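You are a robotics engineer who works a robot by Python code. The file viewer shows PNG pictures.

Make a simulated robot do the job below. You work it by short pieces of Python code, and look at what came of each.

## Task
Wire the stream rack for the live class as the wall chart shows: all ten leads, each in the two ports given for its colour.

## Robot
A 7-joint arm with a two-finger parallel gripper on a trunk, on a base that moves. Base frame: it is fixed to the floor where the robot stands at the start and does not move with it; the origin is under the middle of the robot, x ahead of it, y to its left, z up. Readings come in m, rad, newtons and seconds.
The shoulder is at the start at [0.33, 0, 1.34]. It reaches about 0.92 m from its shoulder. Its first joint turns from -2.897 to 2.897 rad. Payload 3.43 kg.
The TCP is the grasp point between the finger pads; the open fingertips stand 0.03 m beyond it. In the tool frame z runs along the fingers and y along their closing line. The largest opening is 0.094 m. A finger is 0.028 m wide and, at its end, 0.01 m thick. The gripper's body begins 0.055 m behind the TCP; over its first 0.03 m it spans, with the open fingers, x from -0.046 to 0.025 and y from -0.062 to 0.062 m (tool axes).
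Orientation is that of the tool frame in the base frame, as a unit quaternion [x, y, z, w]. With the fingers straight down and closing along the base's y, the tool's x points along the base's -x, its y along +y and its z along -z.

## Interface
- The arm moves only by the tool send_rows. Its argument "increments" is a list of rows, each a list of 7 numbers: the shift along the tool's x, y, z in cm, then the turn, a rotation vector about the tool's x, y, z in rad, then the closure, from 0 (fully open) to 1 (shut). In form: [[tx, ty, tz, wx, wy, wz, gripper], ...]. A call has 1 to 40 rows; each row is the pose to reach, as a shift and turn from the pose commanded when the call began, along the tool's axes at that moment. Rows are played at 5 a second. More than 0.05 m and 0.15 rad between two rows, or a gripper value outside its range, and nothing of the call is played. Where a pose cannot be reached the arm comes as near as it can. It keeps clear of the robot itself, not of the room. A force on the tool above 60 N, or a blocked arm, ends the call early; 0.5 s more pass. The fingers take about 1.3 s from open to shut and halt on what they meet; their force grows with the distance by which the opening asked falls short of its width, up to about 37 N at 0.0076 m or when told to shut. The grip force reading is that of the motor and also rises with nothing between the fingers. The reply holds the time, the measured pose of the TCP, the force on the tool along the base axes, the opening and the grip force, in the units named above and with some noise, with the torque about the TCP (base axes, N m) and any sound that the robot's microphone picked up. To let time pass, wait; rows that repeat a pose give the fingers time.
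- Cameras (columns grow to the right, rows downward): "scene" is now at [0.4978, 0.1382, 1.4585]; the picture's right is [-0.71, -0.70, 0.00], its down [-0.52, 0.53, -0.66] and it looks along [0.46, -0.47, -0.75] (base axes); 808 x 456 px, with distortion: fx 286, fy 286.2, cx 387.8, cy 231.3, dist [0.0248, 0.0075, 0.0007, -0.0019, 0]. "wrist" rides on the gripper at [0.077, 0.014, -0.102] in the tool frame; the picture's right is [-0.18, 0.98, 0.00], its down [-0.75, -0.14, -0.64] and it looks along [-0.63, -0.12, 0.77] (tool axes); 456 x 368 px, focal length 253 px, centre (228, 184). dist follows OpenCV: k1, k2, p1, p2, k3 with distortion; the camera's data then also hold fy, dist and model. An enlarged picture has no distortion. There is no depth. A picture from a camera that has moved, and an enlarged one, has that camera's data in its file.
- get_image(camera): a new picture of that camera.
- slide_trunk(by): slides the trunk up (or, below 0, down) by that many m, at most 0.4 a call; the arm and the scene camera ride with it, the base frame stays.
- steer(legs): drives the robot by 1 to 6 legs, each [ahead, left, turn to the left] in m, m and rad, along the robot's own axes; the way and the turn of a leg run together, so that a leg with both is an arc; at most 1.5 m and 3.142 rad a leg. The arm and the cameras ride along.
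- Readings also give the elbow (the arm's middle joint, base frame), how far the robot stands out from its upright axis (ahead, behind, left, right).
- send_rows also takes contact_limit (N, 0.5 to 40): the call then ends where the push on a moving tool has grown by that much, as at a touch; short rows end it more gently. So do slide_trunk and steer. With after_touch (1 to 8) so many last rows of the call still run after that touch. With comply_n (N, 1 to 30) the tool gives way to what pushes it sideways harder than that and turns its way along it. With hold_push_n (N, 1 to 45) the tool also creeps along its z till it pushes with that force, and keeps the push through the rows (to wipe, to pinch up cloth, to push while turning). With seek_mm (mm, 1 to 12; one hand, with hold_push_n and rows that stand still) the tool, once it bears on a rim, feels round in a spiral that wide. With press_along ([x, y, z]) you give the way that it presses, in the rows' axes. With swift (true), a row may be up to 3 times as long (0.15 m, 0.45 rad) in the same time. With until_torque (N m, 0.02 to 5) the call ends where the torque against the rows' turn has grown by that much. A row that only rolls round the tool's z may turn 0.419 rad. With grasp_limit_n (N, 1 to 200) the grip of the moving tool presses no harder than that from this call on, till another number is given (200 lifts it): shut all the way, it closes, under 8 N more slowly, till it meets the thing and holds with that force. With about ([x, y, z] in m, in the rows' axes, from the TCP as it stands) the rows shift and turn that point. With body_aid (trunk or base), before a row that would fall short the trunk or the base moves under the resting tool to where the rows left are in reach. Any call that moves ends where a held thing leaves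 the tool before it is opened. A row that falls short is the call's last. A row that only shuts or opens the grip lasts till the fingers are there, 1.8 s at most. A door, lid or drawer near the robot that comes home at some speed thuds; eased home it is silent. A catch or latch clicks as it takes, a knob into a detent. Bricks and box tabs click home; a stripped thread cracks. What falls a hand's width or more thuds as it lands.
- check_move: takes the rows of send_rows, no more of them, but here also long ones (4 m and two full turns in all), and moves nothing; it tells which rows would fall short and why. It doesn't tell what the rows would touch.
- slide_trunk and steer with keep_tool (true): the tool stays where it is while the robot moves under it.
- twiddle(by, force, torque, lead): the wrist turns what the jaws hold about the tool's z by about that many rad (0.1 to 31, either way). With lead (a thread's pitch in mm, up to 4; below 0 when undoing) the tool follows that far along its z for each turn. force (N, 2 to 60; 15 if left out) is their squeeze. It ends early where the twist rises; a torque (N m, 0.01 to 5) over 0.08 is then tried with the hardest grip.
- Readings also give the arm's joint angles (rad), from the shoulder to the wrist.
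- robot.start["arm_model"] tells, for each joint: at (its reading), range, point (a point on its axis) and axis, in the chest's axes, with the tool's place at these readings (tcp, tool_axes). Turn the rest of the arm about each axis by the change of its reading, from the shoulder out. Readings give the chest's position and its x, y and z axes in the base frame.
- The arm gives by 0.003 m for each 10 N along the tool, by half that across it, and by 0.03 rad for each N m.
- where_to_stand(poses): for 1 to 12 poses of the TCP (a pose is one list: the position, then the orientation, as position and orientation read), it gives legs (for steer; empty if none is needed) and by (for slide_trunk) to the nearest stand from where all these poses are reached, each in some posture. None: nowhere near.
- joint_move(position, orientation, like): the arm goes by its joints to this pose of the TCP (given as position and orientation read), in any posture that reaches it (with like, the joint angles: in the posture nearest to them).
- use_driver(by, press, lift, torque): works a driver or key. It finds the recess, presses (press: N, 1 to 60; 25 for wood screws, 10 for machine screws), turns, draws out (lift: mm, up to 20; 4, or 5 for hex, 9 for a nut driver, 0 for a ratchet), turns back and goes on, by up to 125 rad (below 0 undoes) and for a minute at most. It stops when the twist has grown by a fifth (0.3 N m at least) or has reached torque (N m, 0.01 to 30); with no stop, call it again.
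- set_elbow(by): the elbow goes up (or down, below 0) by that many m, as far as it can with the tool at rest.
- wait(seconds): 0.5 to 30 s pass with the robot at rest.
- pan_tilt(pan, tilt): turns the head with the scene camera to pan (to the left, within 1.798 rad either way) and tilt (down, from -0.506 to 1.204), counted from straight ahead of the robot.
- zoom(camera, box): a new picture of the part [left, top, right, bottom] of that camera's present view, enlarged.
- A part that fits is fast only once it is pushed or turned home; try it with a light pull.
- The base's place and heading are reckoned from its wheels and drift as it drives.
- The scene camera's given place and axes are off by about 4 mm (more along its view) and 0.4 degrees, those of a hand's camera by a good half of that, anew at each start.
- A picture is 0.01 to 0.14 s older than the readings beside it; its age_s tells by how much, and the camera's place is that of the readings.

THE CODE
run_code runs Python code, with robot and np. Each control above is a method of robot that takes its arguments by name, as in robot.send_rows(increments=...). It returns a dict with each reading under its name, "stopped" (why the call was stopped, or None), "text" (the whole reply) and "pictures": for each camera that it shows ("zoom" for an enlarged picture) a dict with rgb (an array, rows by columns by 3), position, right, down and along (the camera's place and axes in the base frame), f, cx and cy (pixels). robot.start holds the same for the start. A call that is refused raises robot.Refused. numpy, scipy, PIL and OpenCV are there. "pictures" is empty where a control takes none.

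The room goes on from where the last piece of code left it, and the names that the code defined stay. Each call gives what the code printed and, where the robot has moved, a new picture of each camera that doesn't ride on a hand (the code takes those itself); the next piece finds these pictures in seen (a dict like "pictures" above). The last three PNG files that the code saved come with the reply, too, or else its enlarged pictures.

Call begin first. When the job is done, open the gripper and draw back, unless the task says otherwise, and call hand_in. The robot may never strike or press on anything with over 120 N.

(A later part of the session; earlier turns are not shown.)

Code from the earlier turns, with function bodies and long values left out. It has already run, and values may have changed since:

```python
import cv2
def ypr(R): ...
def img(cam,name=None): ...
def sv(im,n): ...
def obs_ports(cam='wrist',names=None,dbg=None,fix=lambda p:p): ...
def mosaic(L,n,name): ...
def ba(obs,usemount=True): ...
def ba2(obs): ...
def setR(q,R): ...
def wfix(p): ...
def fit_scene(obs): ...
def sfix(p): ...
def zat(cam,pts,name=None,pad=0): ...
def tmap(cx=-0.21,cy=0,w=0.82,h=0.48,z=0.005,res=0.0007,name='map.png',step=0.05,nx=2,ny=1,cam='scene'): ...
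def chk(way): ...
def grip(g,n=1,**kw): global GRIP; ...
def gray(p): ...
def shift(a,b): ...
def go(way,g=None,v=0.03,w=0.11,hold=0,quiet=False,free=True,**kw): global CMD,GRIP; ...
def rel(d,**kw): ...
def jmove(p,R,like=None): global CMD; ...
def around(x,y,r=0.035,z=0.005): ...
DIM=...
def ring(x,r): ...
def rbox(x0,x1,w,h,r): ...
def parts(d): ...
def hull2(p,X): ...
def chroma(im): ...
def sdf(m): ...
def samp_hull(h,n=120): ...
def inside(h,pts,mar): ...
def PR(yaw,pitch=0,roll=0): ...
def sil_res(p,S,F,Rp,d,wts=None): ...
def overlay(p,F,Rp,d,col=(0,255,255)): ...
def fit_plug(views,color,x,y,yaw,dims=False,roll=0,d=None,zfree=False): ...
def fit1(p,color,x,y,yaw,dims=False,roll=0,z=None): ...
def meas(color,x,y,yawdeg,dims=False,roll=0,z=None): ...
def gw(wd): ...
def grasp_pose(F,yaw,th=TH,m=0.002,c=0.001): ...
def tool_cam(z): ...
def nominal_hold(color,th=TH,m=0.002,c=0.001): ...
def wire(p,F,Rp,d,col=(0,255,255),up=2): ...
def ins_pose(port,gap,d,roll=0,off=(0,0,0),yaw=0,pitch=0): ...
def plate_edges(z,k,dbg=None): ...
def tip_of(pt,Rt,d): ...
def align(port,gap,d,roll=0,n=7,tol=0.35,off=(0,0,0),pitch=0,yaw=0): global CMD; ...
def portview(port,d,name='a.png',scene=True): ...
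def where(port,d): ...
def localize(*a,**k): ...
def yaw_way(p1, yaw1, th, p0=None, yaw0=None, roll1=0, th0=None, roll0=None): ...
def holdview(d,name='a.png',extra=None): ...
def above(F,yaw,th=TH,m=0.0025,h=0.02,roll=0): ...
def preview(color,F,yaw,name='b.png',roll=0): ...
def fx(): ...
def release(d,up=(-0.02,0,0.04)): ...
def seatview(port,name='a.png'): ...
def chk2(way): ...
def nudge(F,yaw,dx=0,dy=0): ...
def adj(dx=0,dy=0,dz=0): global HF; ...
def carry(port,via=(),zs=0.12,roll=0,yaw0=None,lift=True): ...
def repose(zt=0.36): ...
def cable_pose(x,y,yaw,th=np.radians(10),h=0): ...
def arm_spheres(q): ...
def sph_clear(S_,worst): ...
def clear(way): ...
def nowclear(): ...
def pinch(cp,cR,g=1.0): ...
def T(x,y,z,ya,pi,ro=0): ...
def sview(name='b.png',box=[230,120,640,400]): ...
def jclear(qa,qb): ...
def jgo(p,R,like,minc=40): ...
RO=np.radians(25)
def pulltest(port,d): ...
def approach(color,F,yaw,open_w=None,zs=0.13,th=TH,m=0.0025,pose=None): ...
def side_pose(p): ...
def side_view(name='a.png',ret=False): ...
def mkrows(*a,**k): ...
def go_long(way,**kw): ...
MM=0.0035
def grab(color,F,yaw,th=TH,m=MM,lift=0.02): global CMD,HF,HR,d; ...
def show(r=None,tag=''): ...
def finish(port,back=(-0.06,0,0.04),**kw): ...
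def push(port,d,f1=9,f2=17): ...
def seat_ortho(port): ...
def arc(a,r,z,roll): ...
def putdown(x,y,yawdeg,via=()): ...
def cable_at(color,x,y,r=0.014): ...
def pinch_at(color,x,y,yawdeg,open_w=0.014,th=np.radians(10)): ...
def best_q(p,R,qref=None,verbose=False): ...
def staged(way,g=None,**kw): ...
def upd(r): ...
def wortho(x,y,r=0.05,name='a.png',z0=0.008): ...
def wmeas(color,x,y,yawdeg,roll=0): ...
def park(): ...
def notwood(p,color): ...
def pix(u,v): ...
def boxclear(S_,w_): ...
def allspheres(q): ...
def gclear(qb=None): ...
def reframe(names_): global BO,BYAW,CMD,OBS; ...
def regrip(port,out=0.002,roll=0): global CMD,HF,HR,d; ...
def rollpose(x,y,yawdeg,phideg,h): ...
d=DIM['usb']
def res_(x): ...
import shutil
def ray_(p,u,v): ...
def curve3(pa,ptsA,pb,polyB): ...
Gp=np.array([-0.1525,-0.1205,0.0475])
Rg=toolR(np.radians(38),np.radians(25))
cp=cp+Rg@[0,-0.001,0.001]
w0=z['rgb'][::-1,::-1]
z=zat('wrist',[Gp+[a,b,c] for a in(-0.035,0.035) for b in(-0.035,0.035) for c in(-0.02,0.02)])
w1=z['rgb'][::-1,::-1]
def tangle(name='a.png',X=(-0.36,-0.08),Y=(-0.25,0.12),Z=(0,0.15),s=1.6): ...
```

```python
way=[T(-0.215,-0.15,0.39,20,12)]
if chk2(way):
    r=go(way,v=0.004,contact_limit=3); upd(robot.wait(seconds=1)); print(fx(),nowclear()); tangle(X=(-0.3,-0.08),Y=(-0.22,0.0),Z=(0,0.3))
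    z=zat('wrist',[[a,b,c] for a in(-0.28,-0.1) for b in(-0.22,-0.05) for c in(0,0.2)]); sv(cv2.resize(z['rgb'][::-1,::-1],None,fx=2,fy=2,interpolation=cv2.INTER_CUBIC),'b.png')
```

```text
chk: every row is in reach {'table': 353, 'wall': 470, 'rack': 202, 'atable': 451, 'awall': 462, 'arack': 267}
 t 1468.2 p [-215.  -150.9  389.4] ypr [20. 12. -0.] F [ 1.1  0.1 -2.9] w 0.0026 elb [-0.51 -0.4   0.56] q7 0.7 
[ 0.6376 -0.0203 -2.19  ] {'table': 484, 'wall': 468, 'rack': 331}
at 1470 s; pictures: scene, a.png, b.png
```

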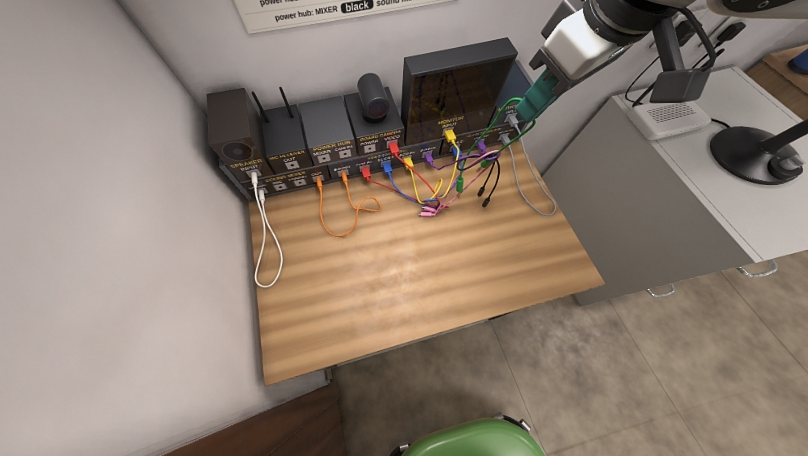

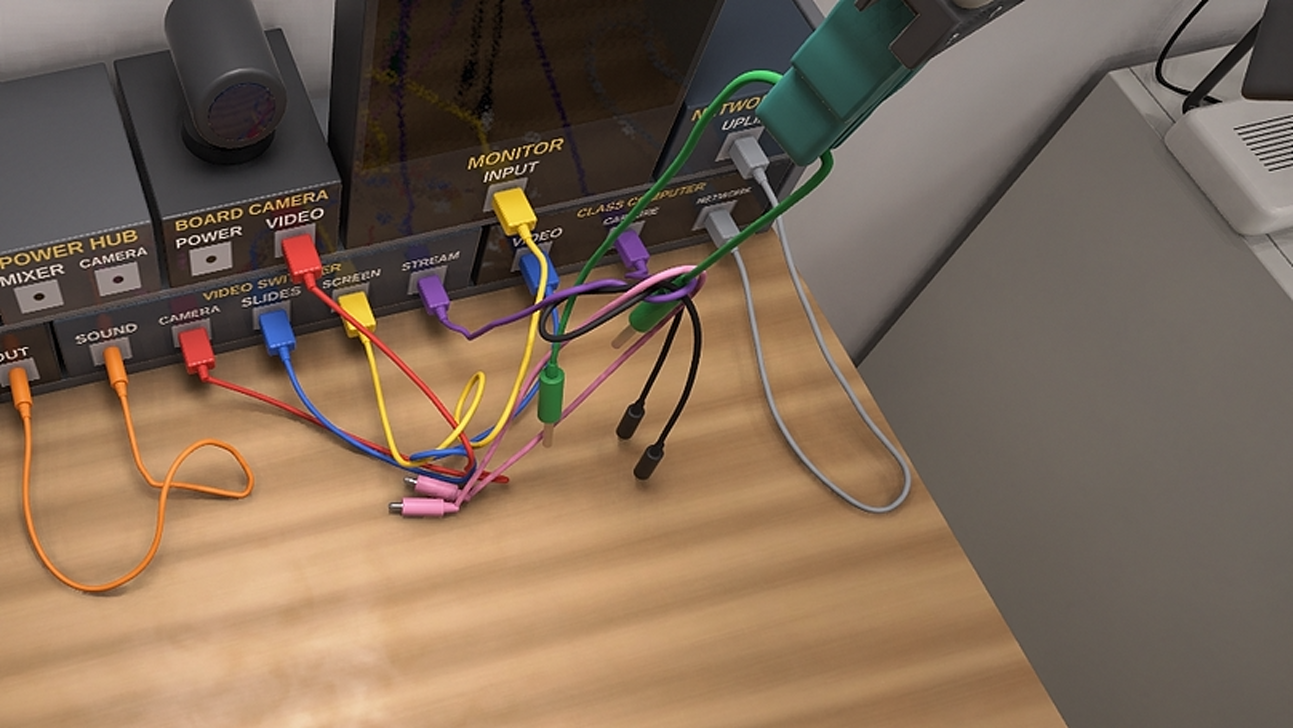

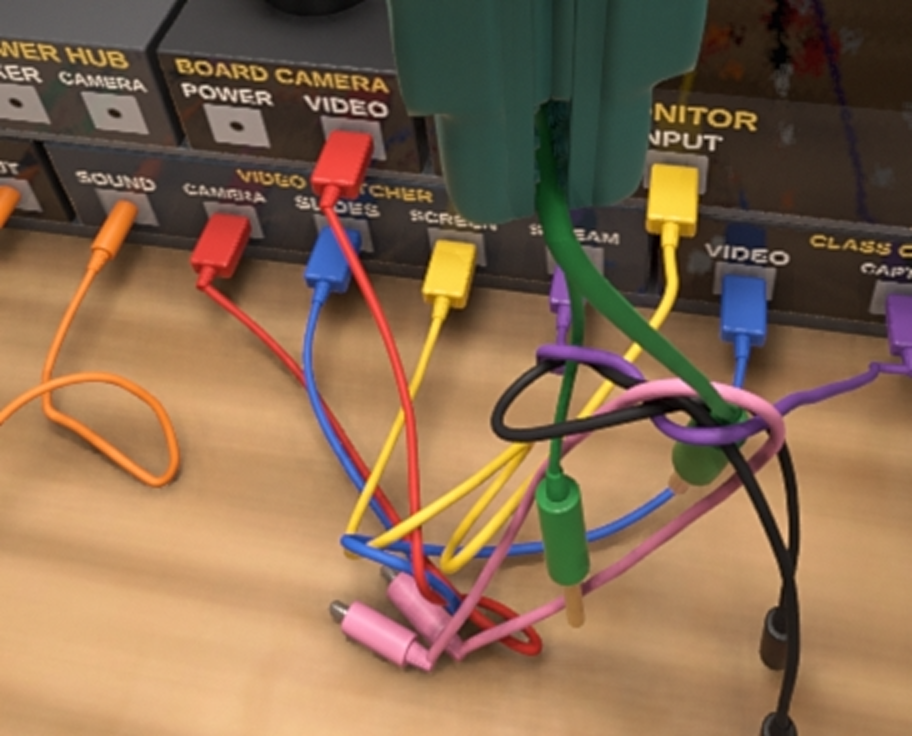

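```python
r=go(T(-0.205,-0.16,0.43,20,12),v=0.002,contact_limit=3); upd(robot.wait(seconds=1)); print(fx(),nowclear()); tangle(X=(-0.26,-0.1),Y=(-0.22,-0.06),Z=(0.05,0.3))
z=zat('wrist',[[a,b,c] for a in(-0.26,-0.12) for b in(-0.22,-0.08) for c in(0.05,0.22)]); sv(cv2.resize(z['rgb'][::-1,::-1],None,fx=2,fy=2,interpolation=cv2.INTER_CUBIC),'b.png')
```

```text
t 1474.6 p [-205.5 -160.   428.8] ypr [20. 12.  0.] F [ 0.2  0.5 -1. ] w 0.0026 elb [-0.5  -0.4   0.59] q7 0.7 
[-0.01    0.0794 -0.75  ] {'table': 508, 'wall': 475, 'rack': 357}
at 1476 s; pictures: scene, a.png, b.png
```

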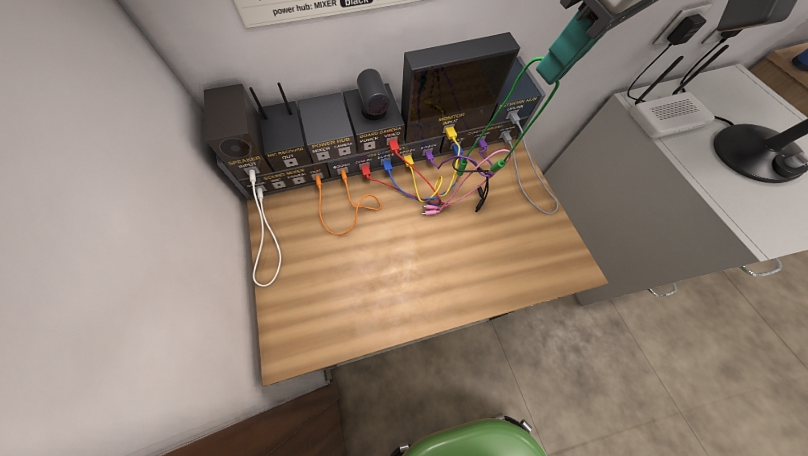

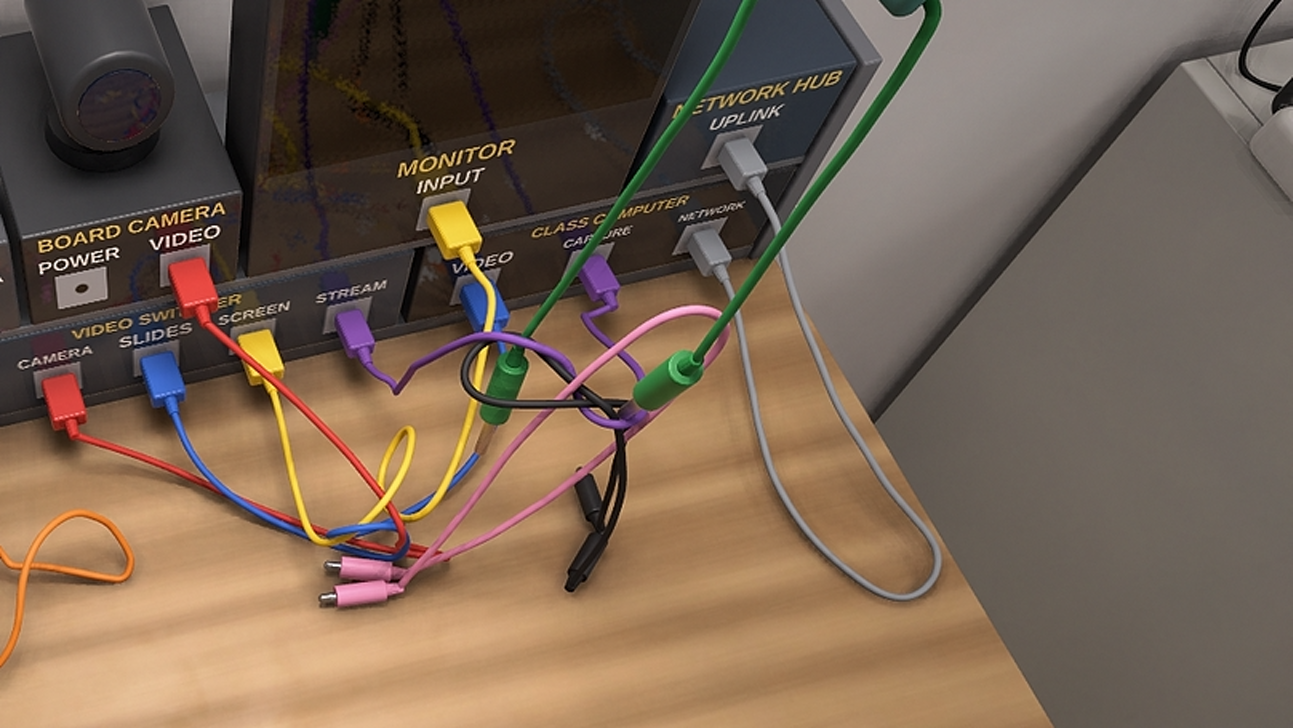

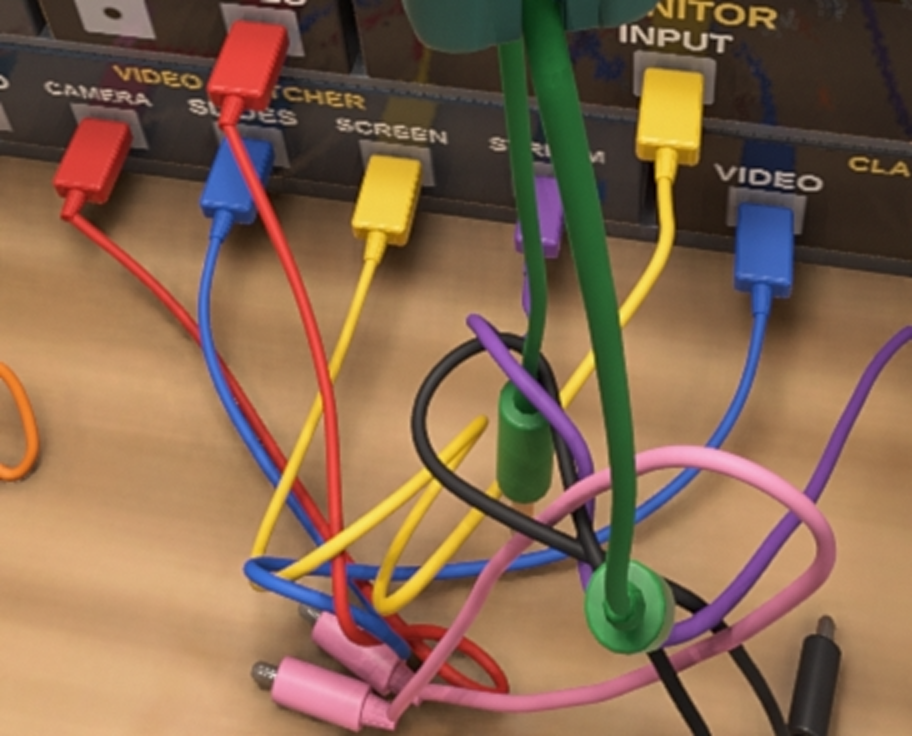

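```python
way=[T(-0.195,-0.165,0.50,20,14)]
if chk2(way):
    r=go(way,v=0.002,contact_limit=3.5); upd(robot.wait(seconds=1)); print(fx(),nowclear()); tangle(X=(-0.26,-0.1),Y=(-0.22,-0.06),Z=(0.0,0.3))
    z=zat('wrist',[[a,b,c] for a in(-0.26,-0.12) for b in(-0.22,-0.08) for c in(0.05,0.26)]); sv(cv2.resize(z['rgb'][::-1,::-1],None,fx=2,fy=2,interpolation=cv2.INTER_CUBIC),'b.png')
```

```text
chk: every row is in reach {'table': 480, 'wall': 481, 'rack': 266, 'atable': 525, 'awall': 470, 'arack': 358}
 t 1483.7 p [-194.5 -164.6  500.5] ypr [20. 14.  0.] F [ 1.3  0.2 -2.5] w 0.0026 elb [-0.5  -0.4   0.62] q7 0.6 
[ 0.9366 -0.0732 -2.46  ] {'table': 543, 'wall': 480, 'rack': 413}
at 1486 s; pictures: scene, a.png, b.png
```

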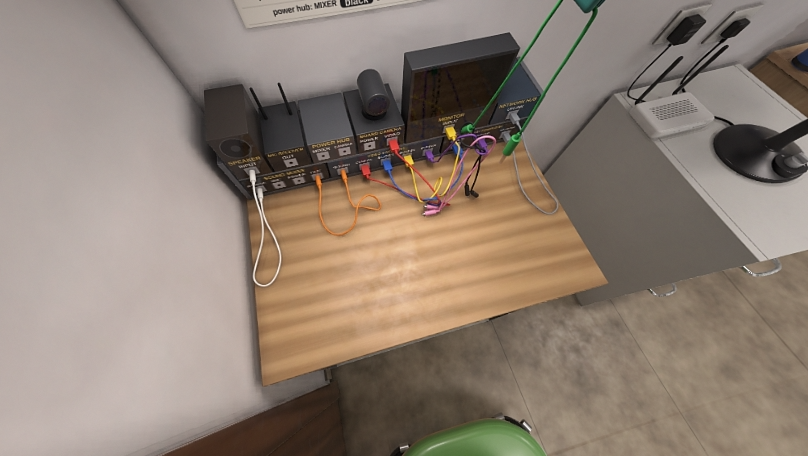

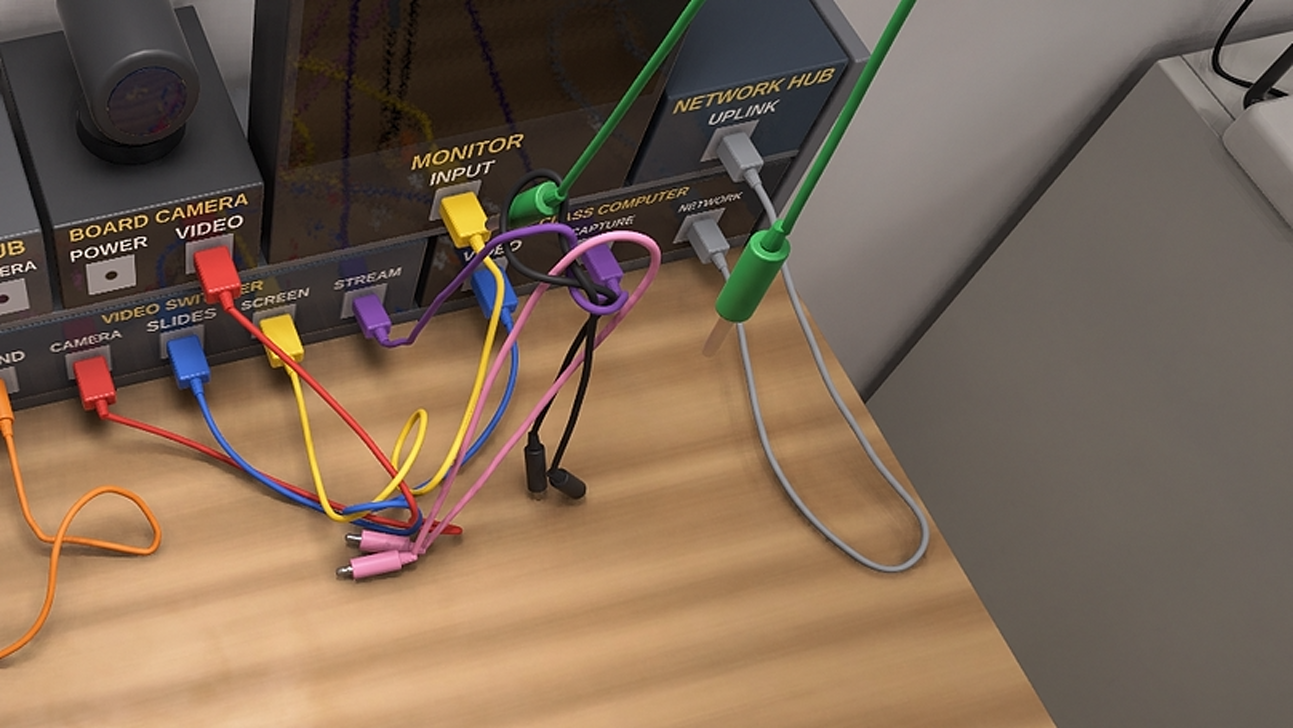

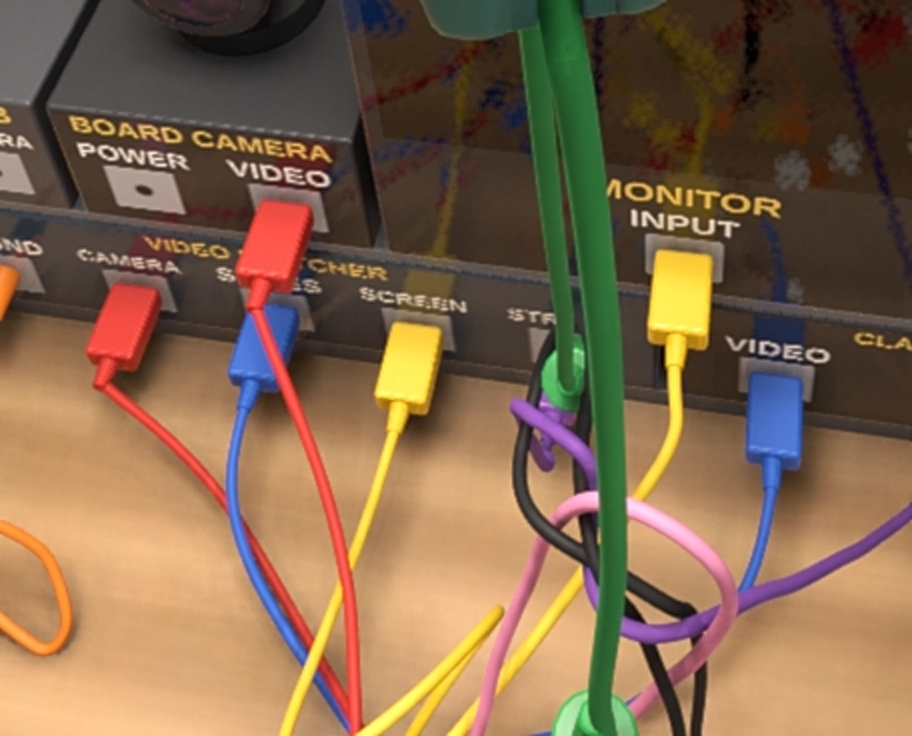

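```python
way=[T(-0.225,-0.165,0.525,20,14)]
if chk2(way):
    r=go(way,v=0.0015,contact_limit=3); upd(robot.wait(seconds=1.5)); print(fx(),nowclear()); tangle(X=(-0.26,-0.1),Y=(-0.22,-0.06),Z=(0.0,0.3))
```

```text
chk: every row is in reach {'table': 544, 'wall': 485, 'rack': 313, 'atable': 556, 'awall': 475, 'arack': 413}
 t 1493.7 p [-224.9 -164.8  526.2] ypr [20. 14.  0.] F [-0.6 -0.1 -0.1] w 0.0026 elb [-0.53 -0.4   0.64] q7 0.6 
[ 0.0061  0.1116 -0.22  ] {'table': 644, 'wall': 482, 'rack': 450}
at 1496 s; pictures: scene, a.png
```

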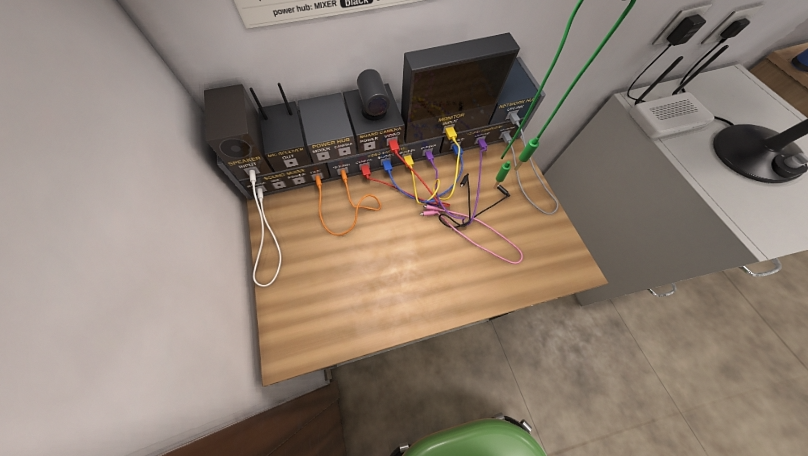

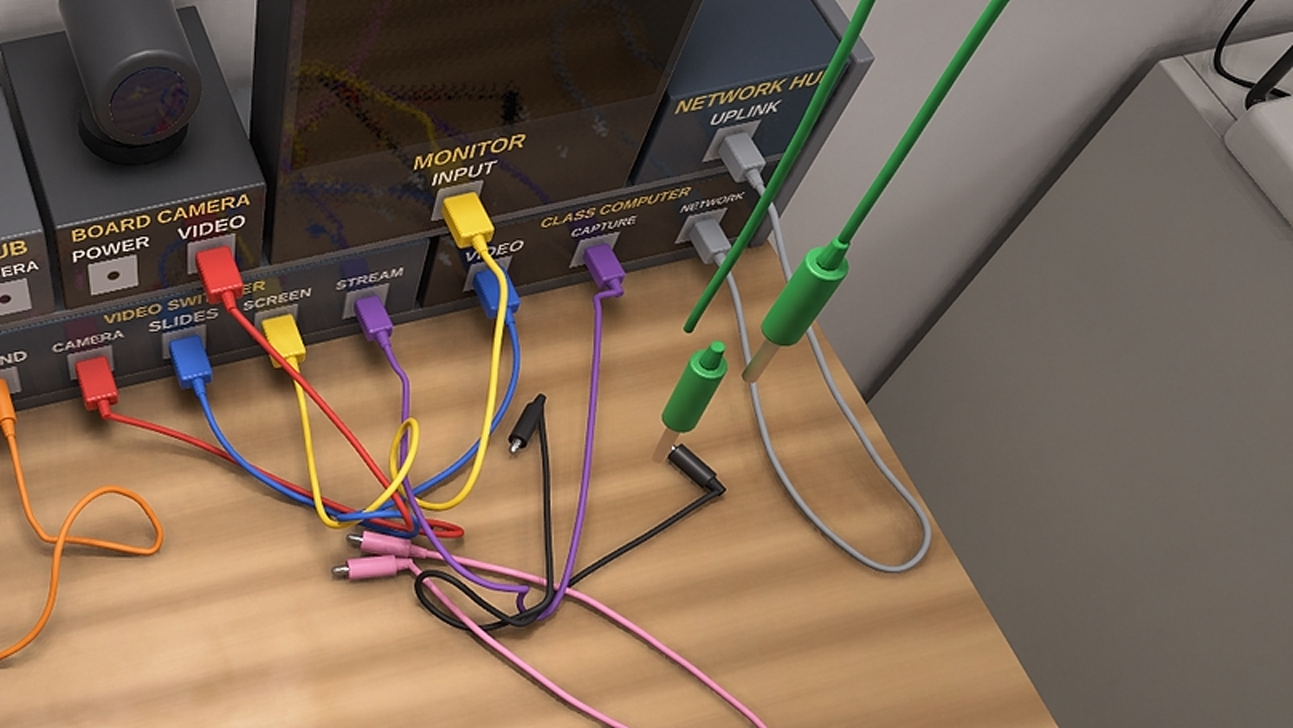

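```python
way=[T(-0.28,-0.12,0.46,0,12),T(-0.28,0.05,0.43,-20,12),T(-0.225,0.19,0.42,-30,12)]
if chk2(way):
    staged(way,v=0.008,contact_limit=3); upd(robot.wait(seconds=3))
    sv(cv2.resize(img('wrist')['rgb'][::-1,::-1],None,fx=2,fy=2),'b.png')
```

```text
chk: would fall short: row 3, 4, 5, 6, 7, 8, 9, 10, 11 (row 3: the arm would meet the robot's body; short by 0.004 m and 0.017 rad; another posture of the arm reaches the last pose; with body_aid the robot looks for a place from which the rows are in reach) {'table': 460, 'wall': 105, 'rack': 301, 'atable': 565, 'awall': 125, 'arack': 398}
at 1499 s; pictures: scene
```

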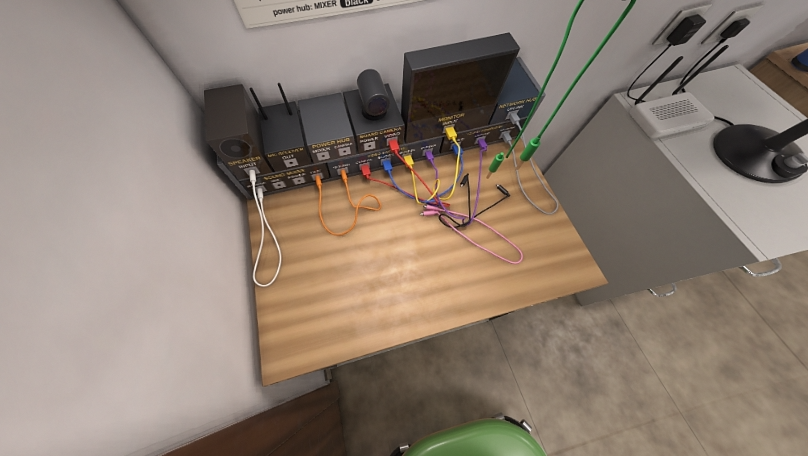

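```python
opts={'a':[T(-0.24,-0.14,0.43,0,5),T(-0.22,0.03,0.41,-20,0),T(-0.2,0.17,0.39,-30,0)],
'b':[T(-0.25,-0.14,0.43,0,0,25),T(-0.24,0.03,0.41,-20,0,35),T(-0.22,0.19,0.39,-30,0,35)],
'c':[T(-0.25,-0.14,0.43,0,-10,25),T(-0.24,0.03,0.41,-20,-15,35),T(-0.22,0.19,0.39,-30,-15,35)]}
for k,w in opts.items(): print(k,chk2(w))
sv(img('wrist')['rgb'][::-1,::-1],'b.png')
```

```text
chk: every row is in reach {'table': 432, 'wall': 135, 'rack': 255, 'atable': 536, 'awall': 166, 'arack': 326}
a True
chk: every row is in reach {'table': 394, 'wall': 170, 'rack': 276, 'atable': 450, 'awall': 247, 'arack': 320}
b True
chk: every row is in reach {'table': 392, 'wall': 178, 'rack': 258, 'atable': 471, 'awall': 268, 'arack': 280}
c True
at 1503 s; pictures: scene, b.png
```

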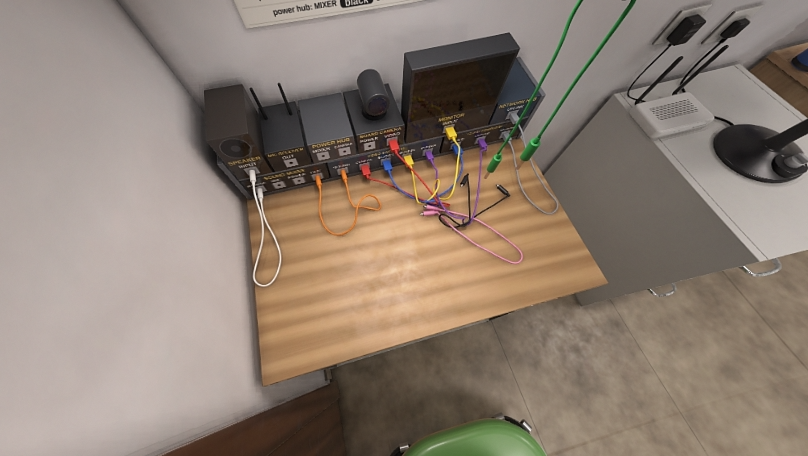

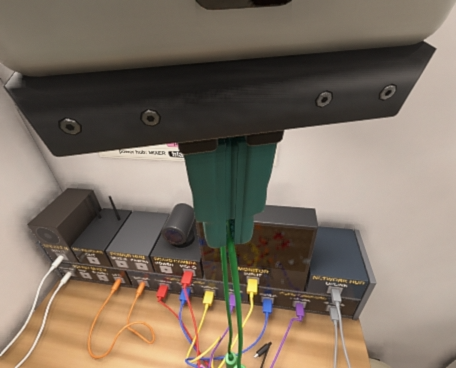

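```python
way=[T(-0.25,-0.14,0.45,0,0,25),T(-0.245,0.03,0.43,-20,0,35),T(-0.23,0.17,0.40,-30,0,35)]
if chk2(way):
    staged(way,v=0.008,contact_limit=3); upd(robot.wait(seconds=3))
    sv(cv2.resize(img('wrist')['rgb'][::-1,::-1],None,fx=2,fy=2),'b.png')
```

```text
chk: every row is in reach {'table': 404, 'wall': 190, 'rack': 290, 'atable': 472, 'awall': 267, 'arack': 336}
 t 1523.8 p [-231.2  169.9  399.6] ypr [-30.   0.  35.] F [-0.1  0.7  0.1] w 0.0025 elb [-0.33 -0.27  0.53] q7 2.3 
{'table': 448, 'wall': 258, 'rack': 325}
at 1527 s; pictures: scene, b.png
```

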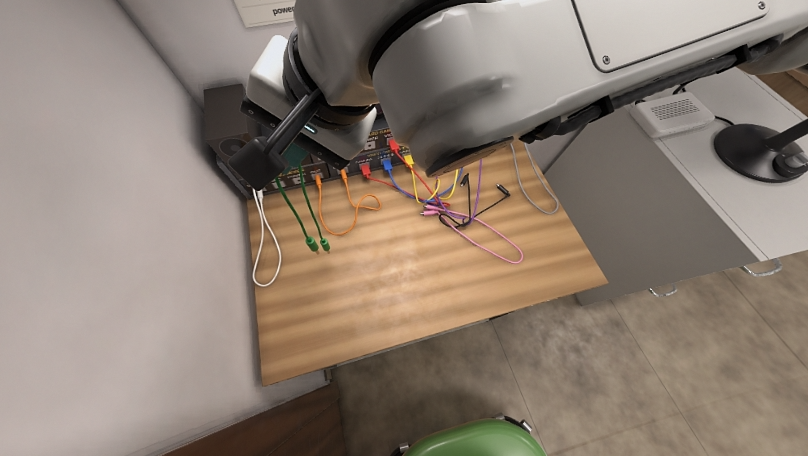

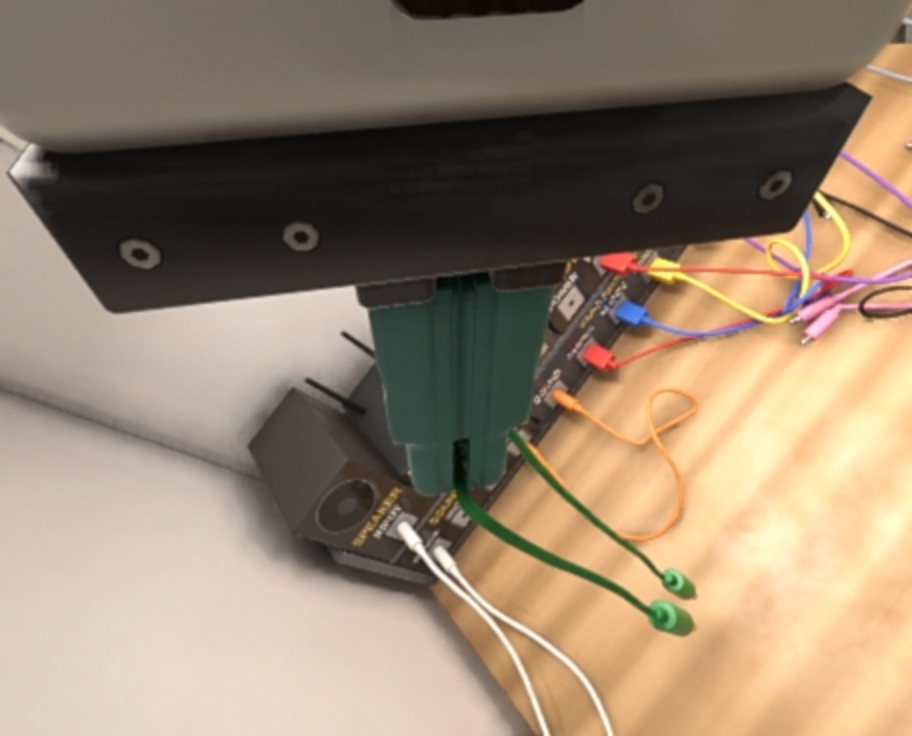

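```python
way=[T(-0.232,0.16,0.345,-30,0,30),T(-0.265,0.095,0.285,-30,0,25),T(-0.31,0.015,0.19,-30,0,15),T(-0.35,-0.055,0.08,-30,3,5),T(-0.365,-0.085,0.04,-30,5,0)]
if chk2(way):
    staged(way,v=0.008,contact_limit=3); upd(robot.wait(seconds=1))
    sv(cv2.resize(img('wrist')['rgb'][::-1,::-1],None,fx=2,fy=2),'b.png')
```

```text
chk: every row is in reach {'table': 82, 'wall': 190, 'rack': 260, 'atable': 187, 'awall': 264, 'arack': 276}
 t 1551.5 p [-365.2  -84.5   40.3] ypr [-30.   5.  -0.] F [ 0.1 -1.   0.2] w 0.003 elb [-0.5  -0.36  0.39] q7 2.0 
{'table': 186, 'wall': 403, 'rack': 322}
at 1552 s; pictures: scene, b.png
```

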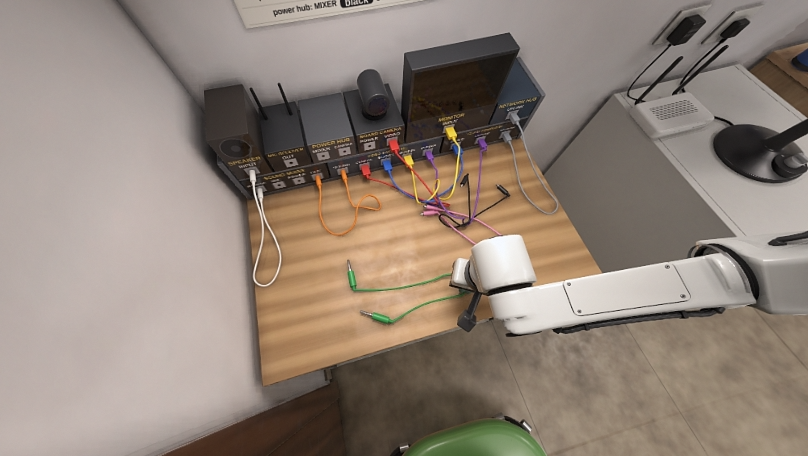

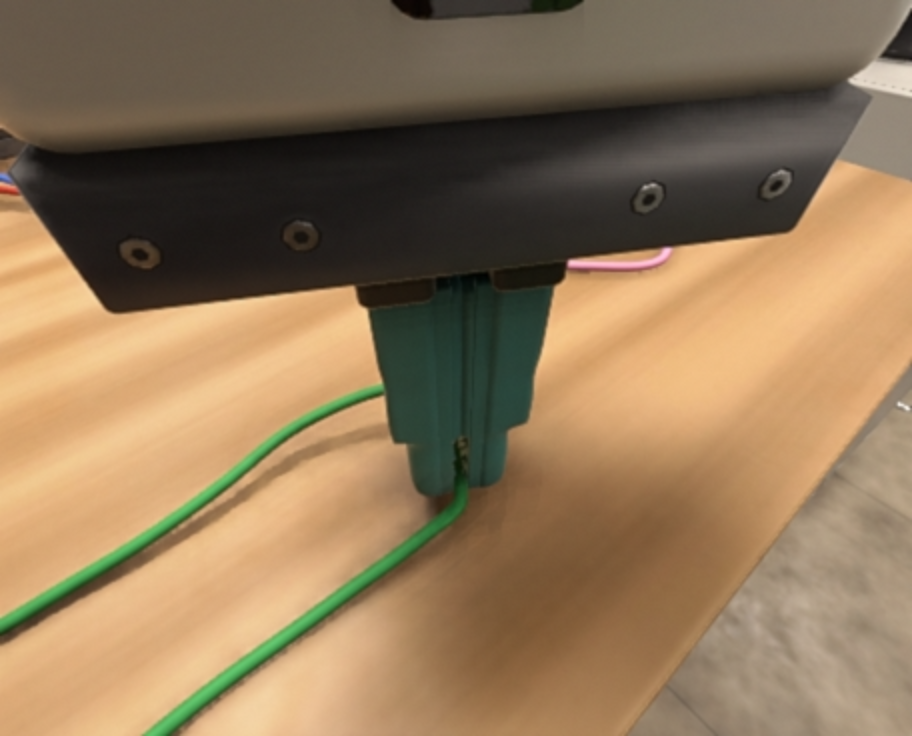

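```python
go(T(-0.335,-0.08,0.034,-20,5),v=0.005,contact_limit=3,quiet=True); grip(gw(0.02)); rel([0,0,0.08],v=0.01,quiet=True); park(); upd(robot.wait(seconds=2)); tmap(res=0.0009)
z=zat('scene',[[a,b,c] for a in(-0.25,-0.10) for b in(-0.29,-0.05) for c in (0,0.03)]); sv(cv2.resize(z['rgb'],None,fx=1.7,fy=1.7,interpolation=cv2.INTER_CUBIC),'a.png')
```

```text
t 1555.1 p [-333.6  -79.5   32.9] ypr [-20.   5.  -0.] F [ 0.2 -0.1  0.3] w 0.0196 elb [-0.47 -0.35  0.4 ] q7 1.8 
jgo [ 1.79  1.41 -1.89  2.1   1.09 -1.24  0.85] 0.0 {'table': 75, 'wall': 389, 'rack': 244, 'ymin': -497}
 t 1559.3 p [-309.8 -420.1  220.4] ypr [-29.  17.   0.] F [0.5 1.  0.4] w 0.0196 elb [-0.7  -0.4   0.46] q7 0.9
at 1561 s; pictures: scene, map.png, a.png
```

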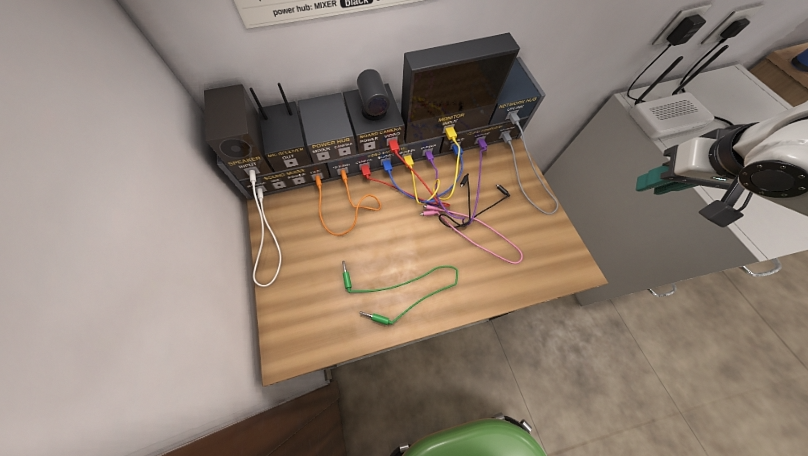

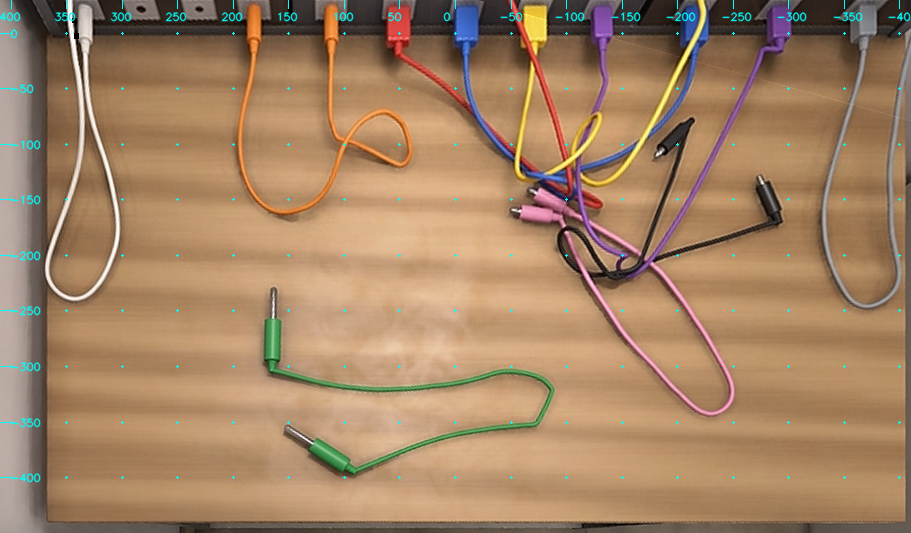

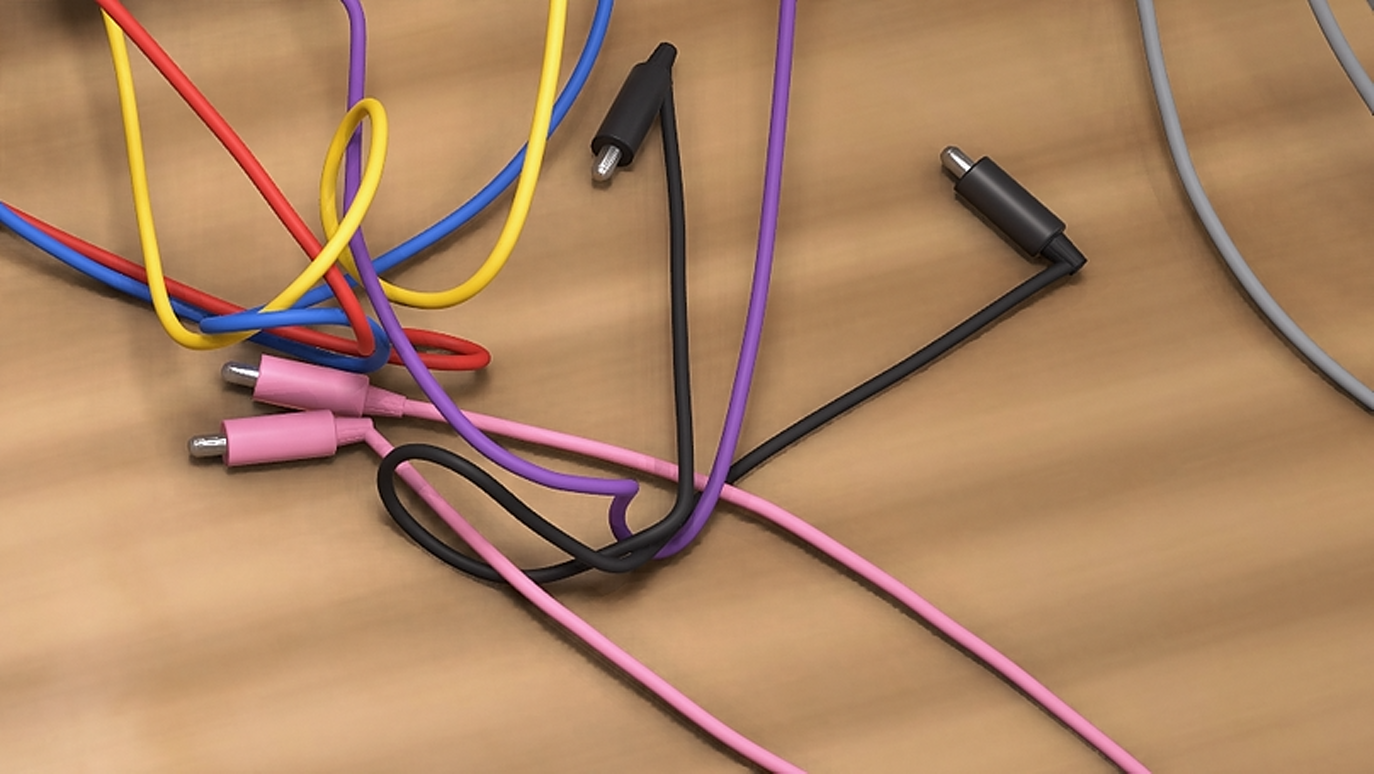

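```python
F,yaw,im0=meas('green',-257,164,0,dims=True)
DIM['big'].update(L=0.0353,W=0.0145,H=0.0145)
F,yaw,im0=meas('green',-257,164,0)
if approach('green',F,yaw,open_w=0.026,m=MM):
    pre=preview('green',F,yaw,None); sv(np.hstack([cv2.resize(im0,(368,368)),pre]),'a.png')
```

```text
green [-259.6  164.1    7.4] -1.2 err 0.05 {'L': 35.6, 'W': 14.7, 'H': 14.7}
green [-259.6  164.1    7.2] -1.5 err 0.14 
jgo [ 0.42  1.13 -2.19  2.2   0.47 -1.57  1.99] 0.0 {'table': 92, 'wall': 145, 'rack': 159, 'ymin': -489}
 t 1564.8 p [-290.5  166.1  130.6] ypr [-1. 28.  0.] F [-0.3 -0.3 -0.2] w 0.0196 elb [-0.34 -0.17  0.35] q7 2.0 
chk: every row is in reach {'table': 84, 'wall': 145, 'rack': 289, 'atable': 168, 'awall': 159, 'arack': 269}
 t 1566.4 p [-289.4  165.6   52.5] ypr [-1. 28.  0.] F [-0.2  0.3 -0. ] w 0.0256 elb [-0.36 -0.16  0.33] q7 2.0
at 1566 s; pictures: scene, a.png
```

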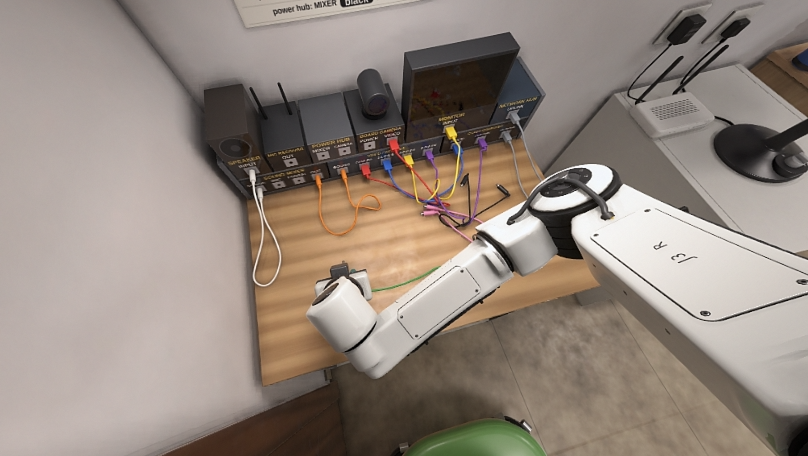

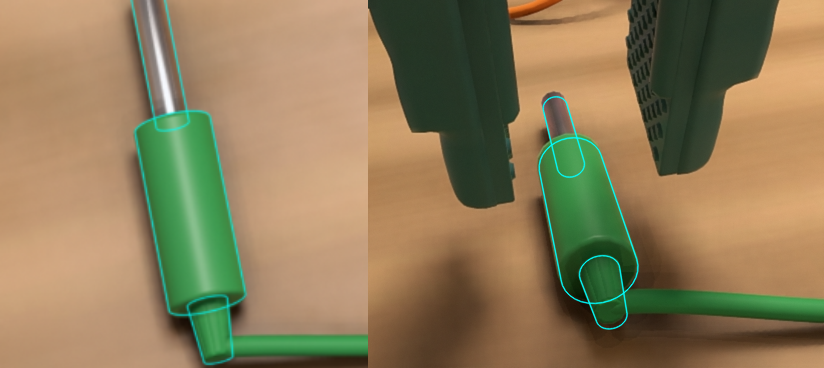

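```python
DIM['big'].update(L=0.0356,W=0.0147,H=0.0147)
if grab('green',F,yaw):
    shutil.copy('a.png','b.png')
    sp=side_pose((-0.22,0.06,0.15)); print(np.degrees(ypr(sp[1])))
    way=[T(-0.27,0.12,0.12,0,28),sp]
    if chk2(way) and staged(way,contact_limit=3):
        upd(robot.wait(seconds=0.5)); side_view('a.png')
```

```text
t 1570.2 p [-289.3  166.4   33.2] ypr [-2. 28.  0.] F [-0.3  0.8  0.8] w 0.0256 elb [-0.37 -0.15  0.32] q7 2.0 STOP
touch at 0.1 mm
 t 1571.0 p [-289.3  166.4   33.2] ypr [-2. 28.  0.] F [-0.1  0.1  1.2] w 0.0134 elb [-0.37 -0.15  0.32] q7 2.0 
px/mm 9.7
[ 76.0152 102.4655  63.6297]
chk: every row is in reach {'table': 66, 'wall': 151, 'rack': 230, 'atable': 47, 'awall': 166, 'arack': 262}
 t 1579.9 p [-248.    33.1  140.5] ypr [ 76. 102.  64.] F [-0.4  0.1  0. ] w 0.0134 elb [-0.61 -0.28  0.26] q7 1.8 
{'table': 33, 'wall': 462, 'rack': 276}
finger shift mm [ 0.07 -1.84]
at 1580 s; pictures: scene, b.png, a.png
```

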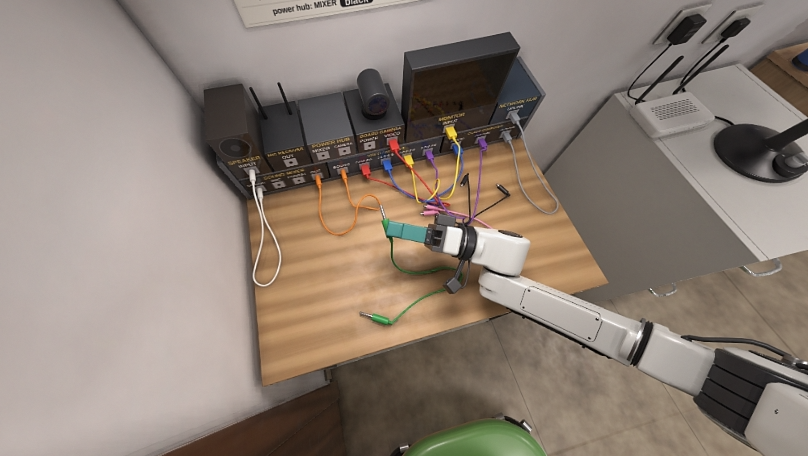

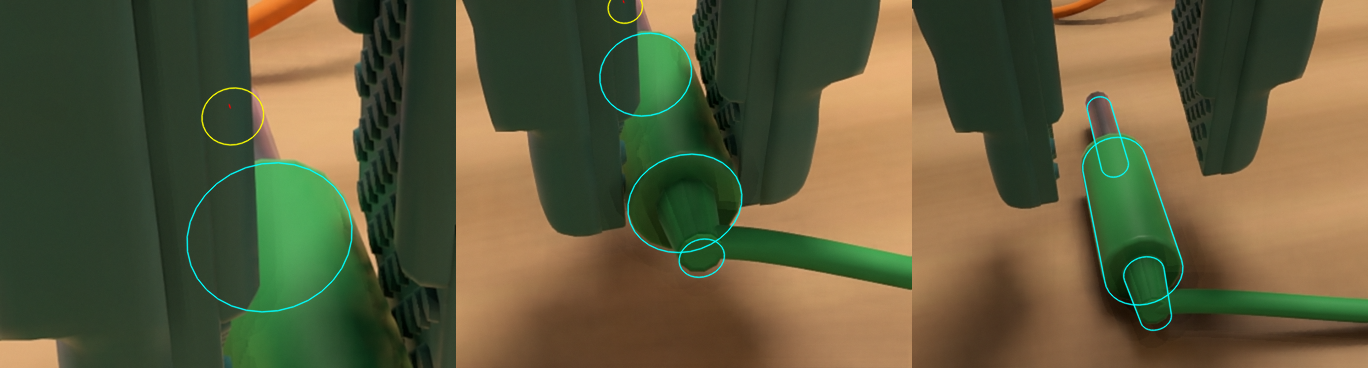

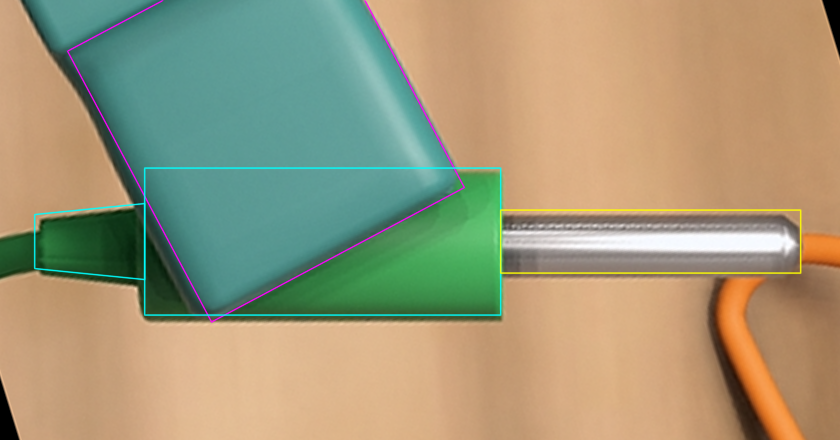

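```python
adj(0,0,-0.4)
ip,iR=ins_pose('mixMIC',0.012,d,RO)
way=[T(-0.24,0.1,0.16,0,28,15),(ip+[-0.06,-0.03,0.05],iR),(ip+[-0.012,0,0.003],iR),(ip,iR)]
if chk2(way) and staged(way,contact_limit=3.5):
    sv(img('wrist')['rgb'][::-1,::-1],'b.png')
    print(align('mixMIC',0.003,d,roll=RO,n=9,tol=0.35)); portview('mixMIC',d)
```

```text
chk: every row is in reach {'table': 67, 'wall': 77, 'rack': 72, 'atable': 71, 'awall': 142, 'arack': 94}
 t 1595.7 p [-71.9 264.4  59.2] ypr [-0. 28. 25.] F [ 1.1 -0.6 -0.2] w 0.0134 elb [-0.31 -0.08  0.38] q7 2.0 
{'table': 135, 'wall': 137, 'rack': 111}
  err [-9.7  -0.56  2.19] [0.01 0.35 0.12] (29, 32)
  err [ 0.38 -0.01 -1.95] [-0.11 -0.21 -0.33] (33, 32)
  err [-0.37  0.22 -0.51] [-0.11 -0.24 -0.35] (31, 32)
  err [ 0.62 -0.28  0.11] [-0.    0.33  0.17] (35, 32)
True
tip [-2.37 -0.28  0.11] (34, 32)
at 1598 s; pictures: scene, b.png, a.png
```

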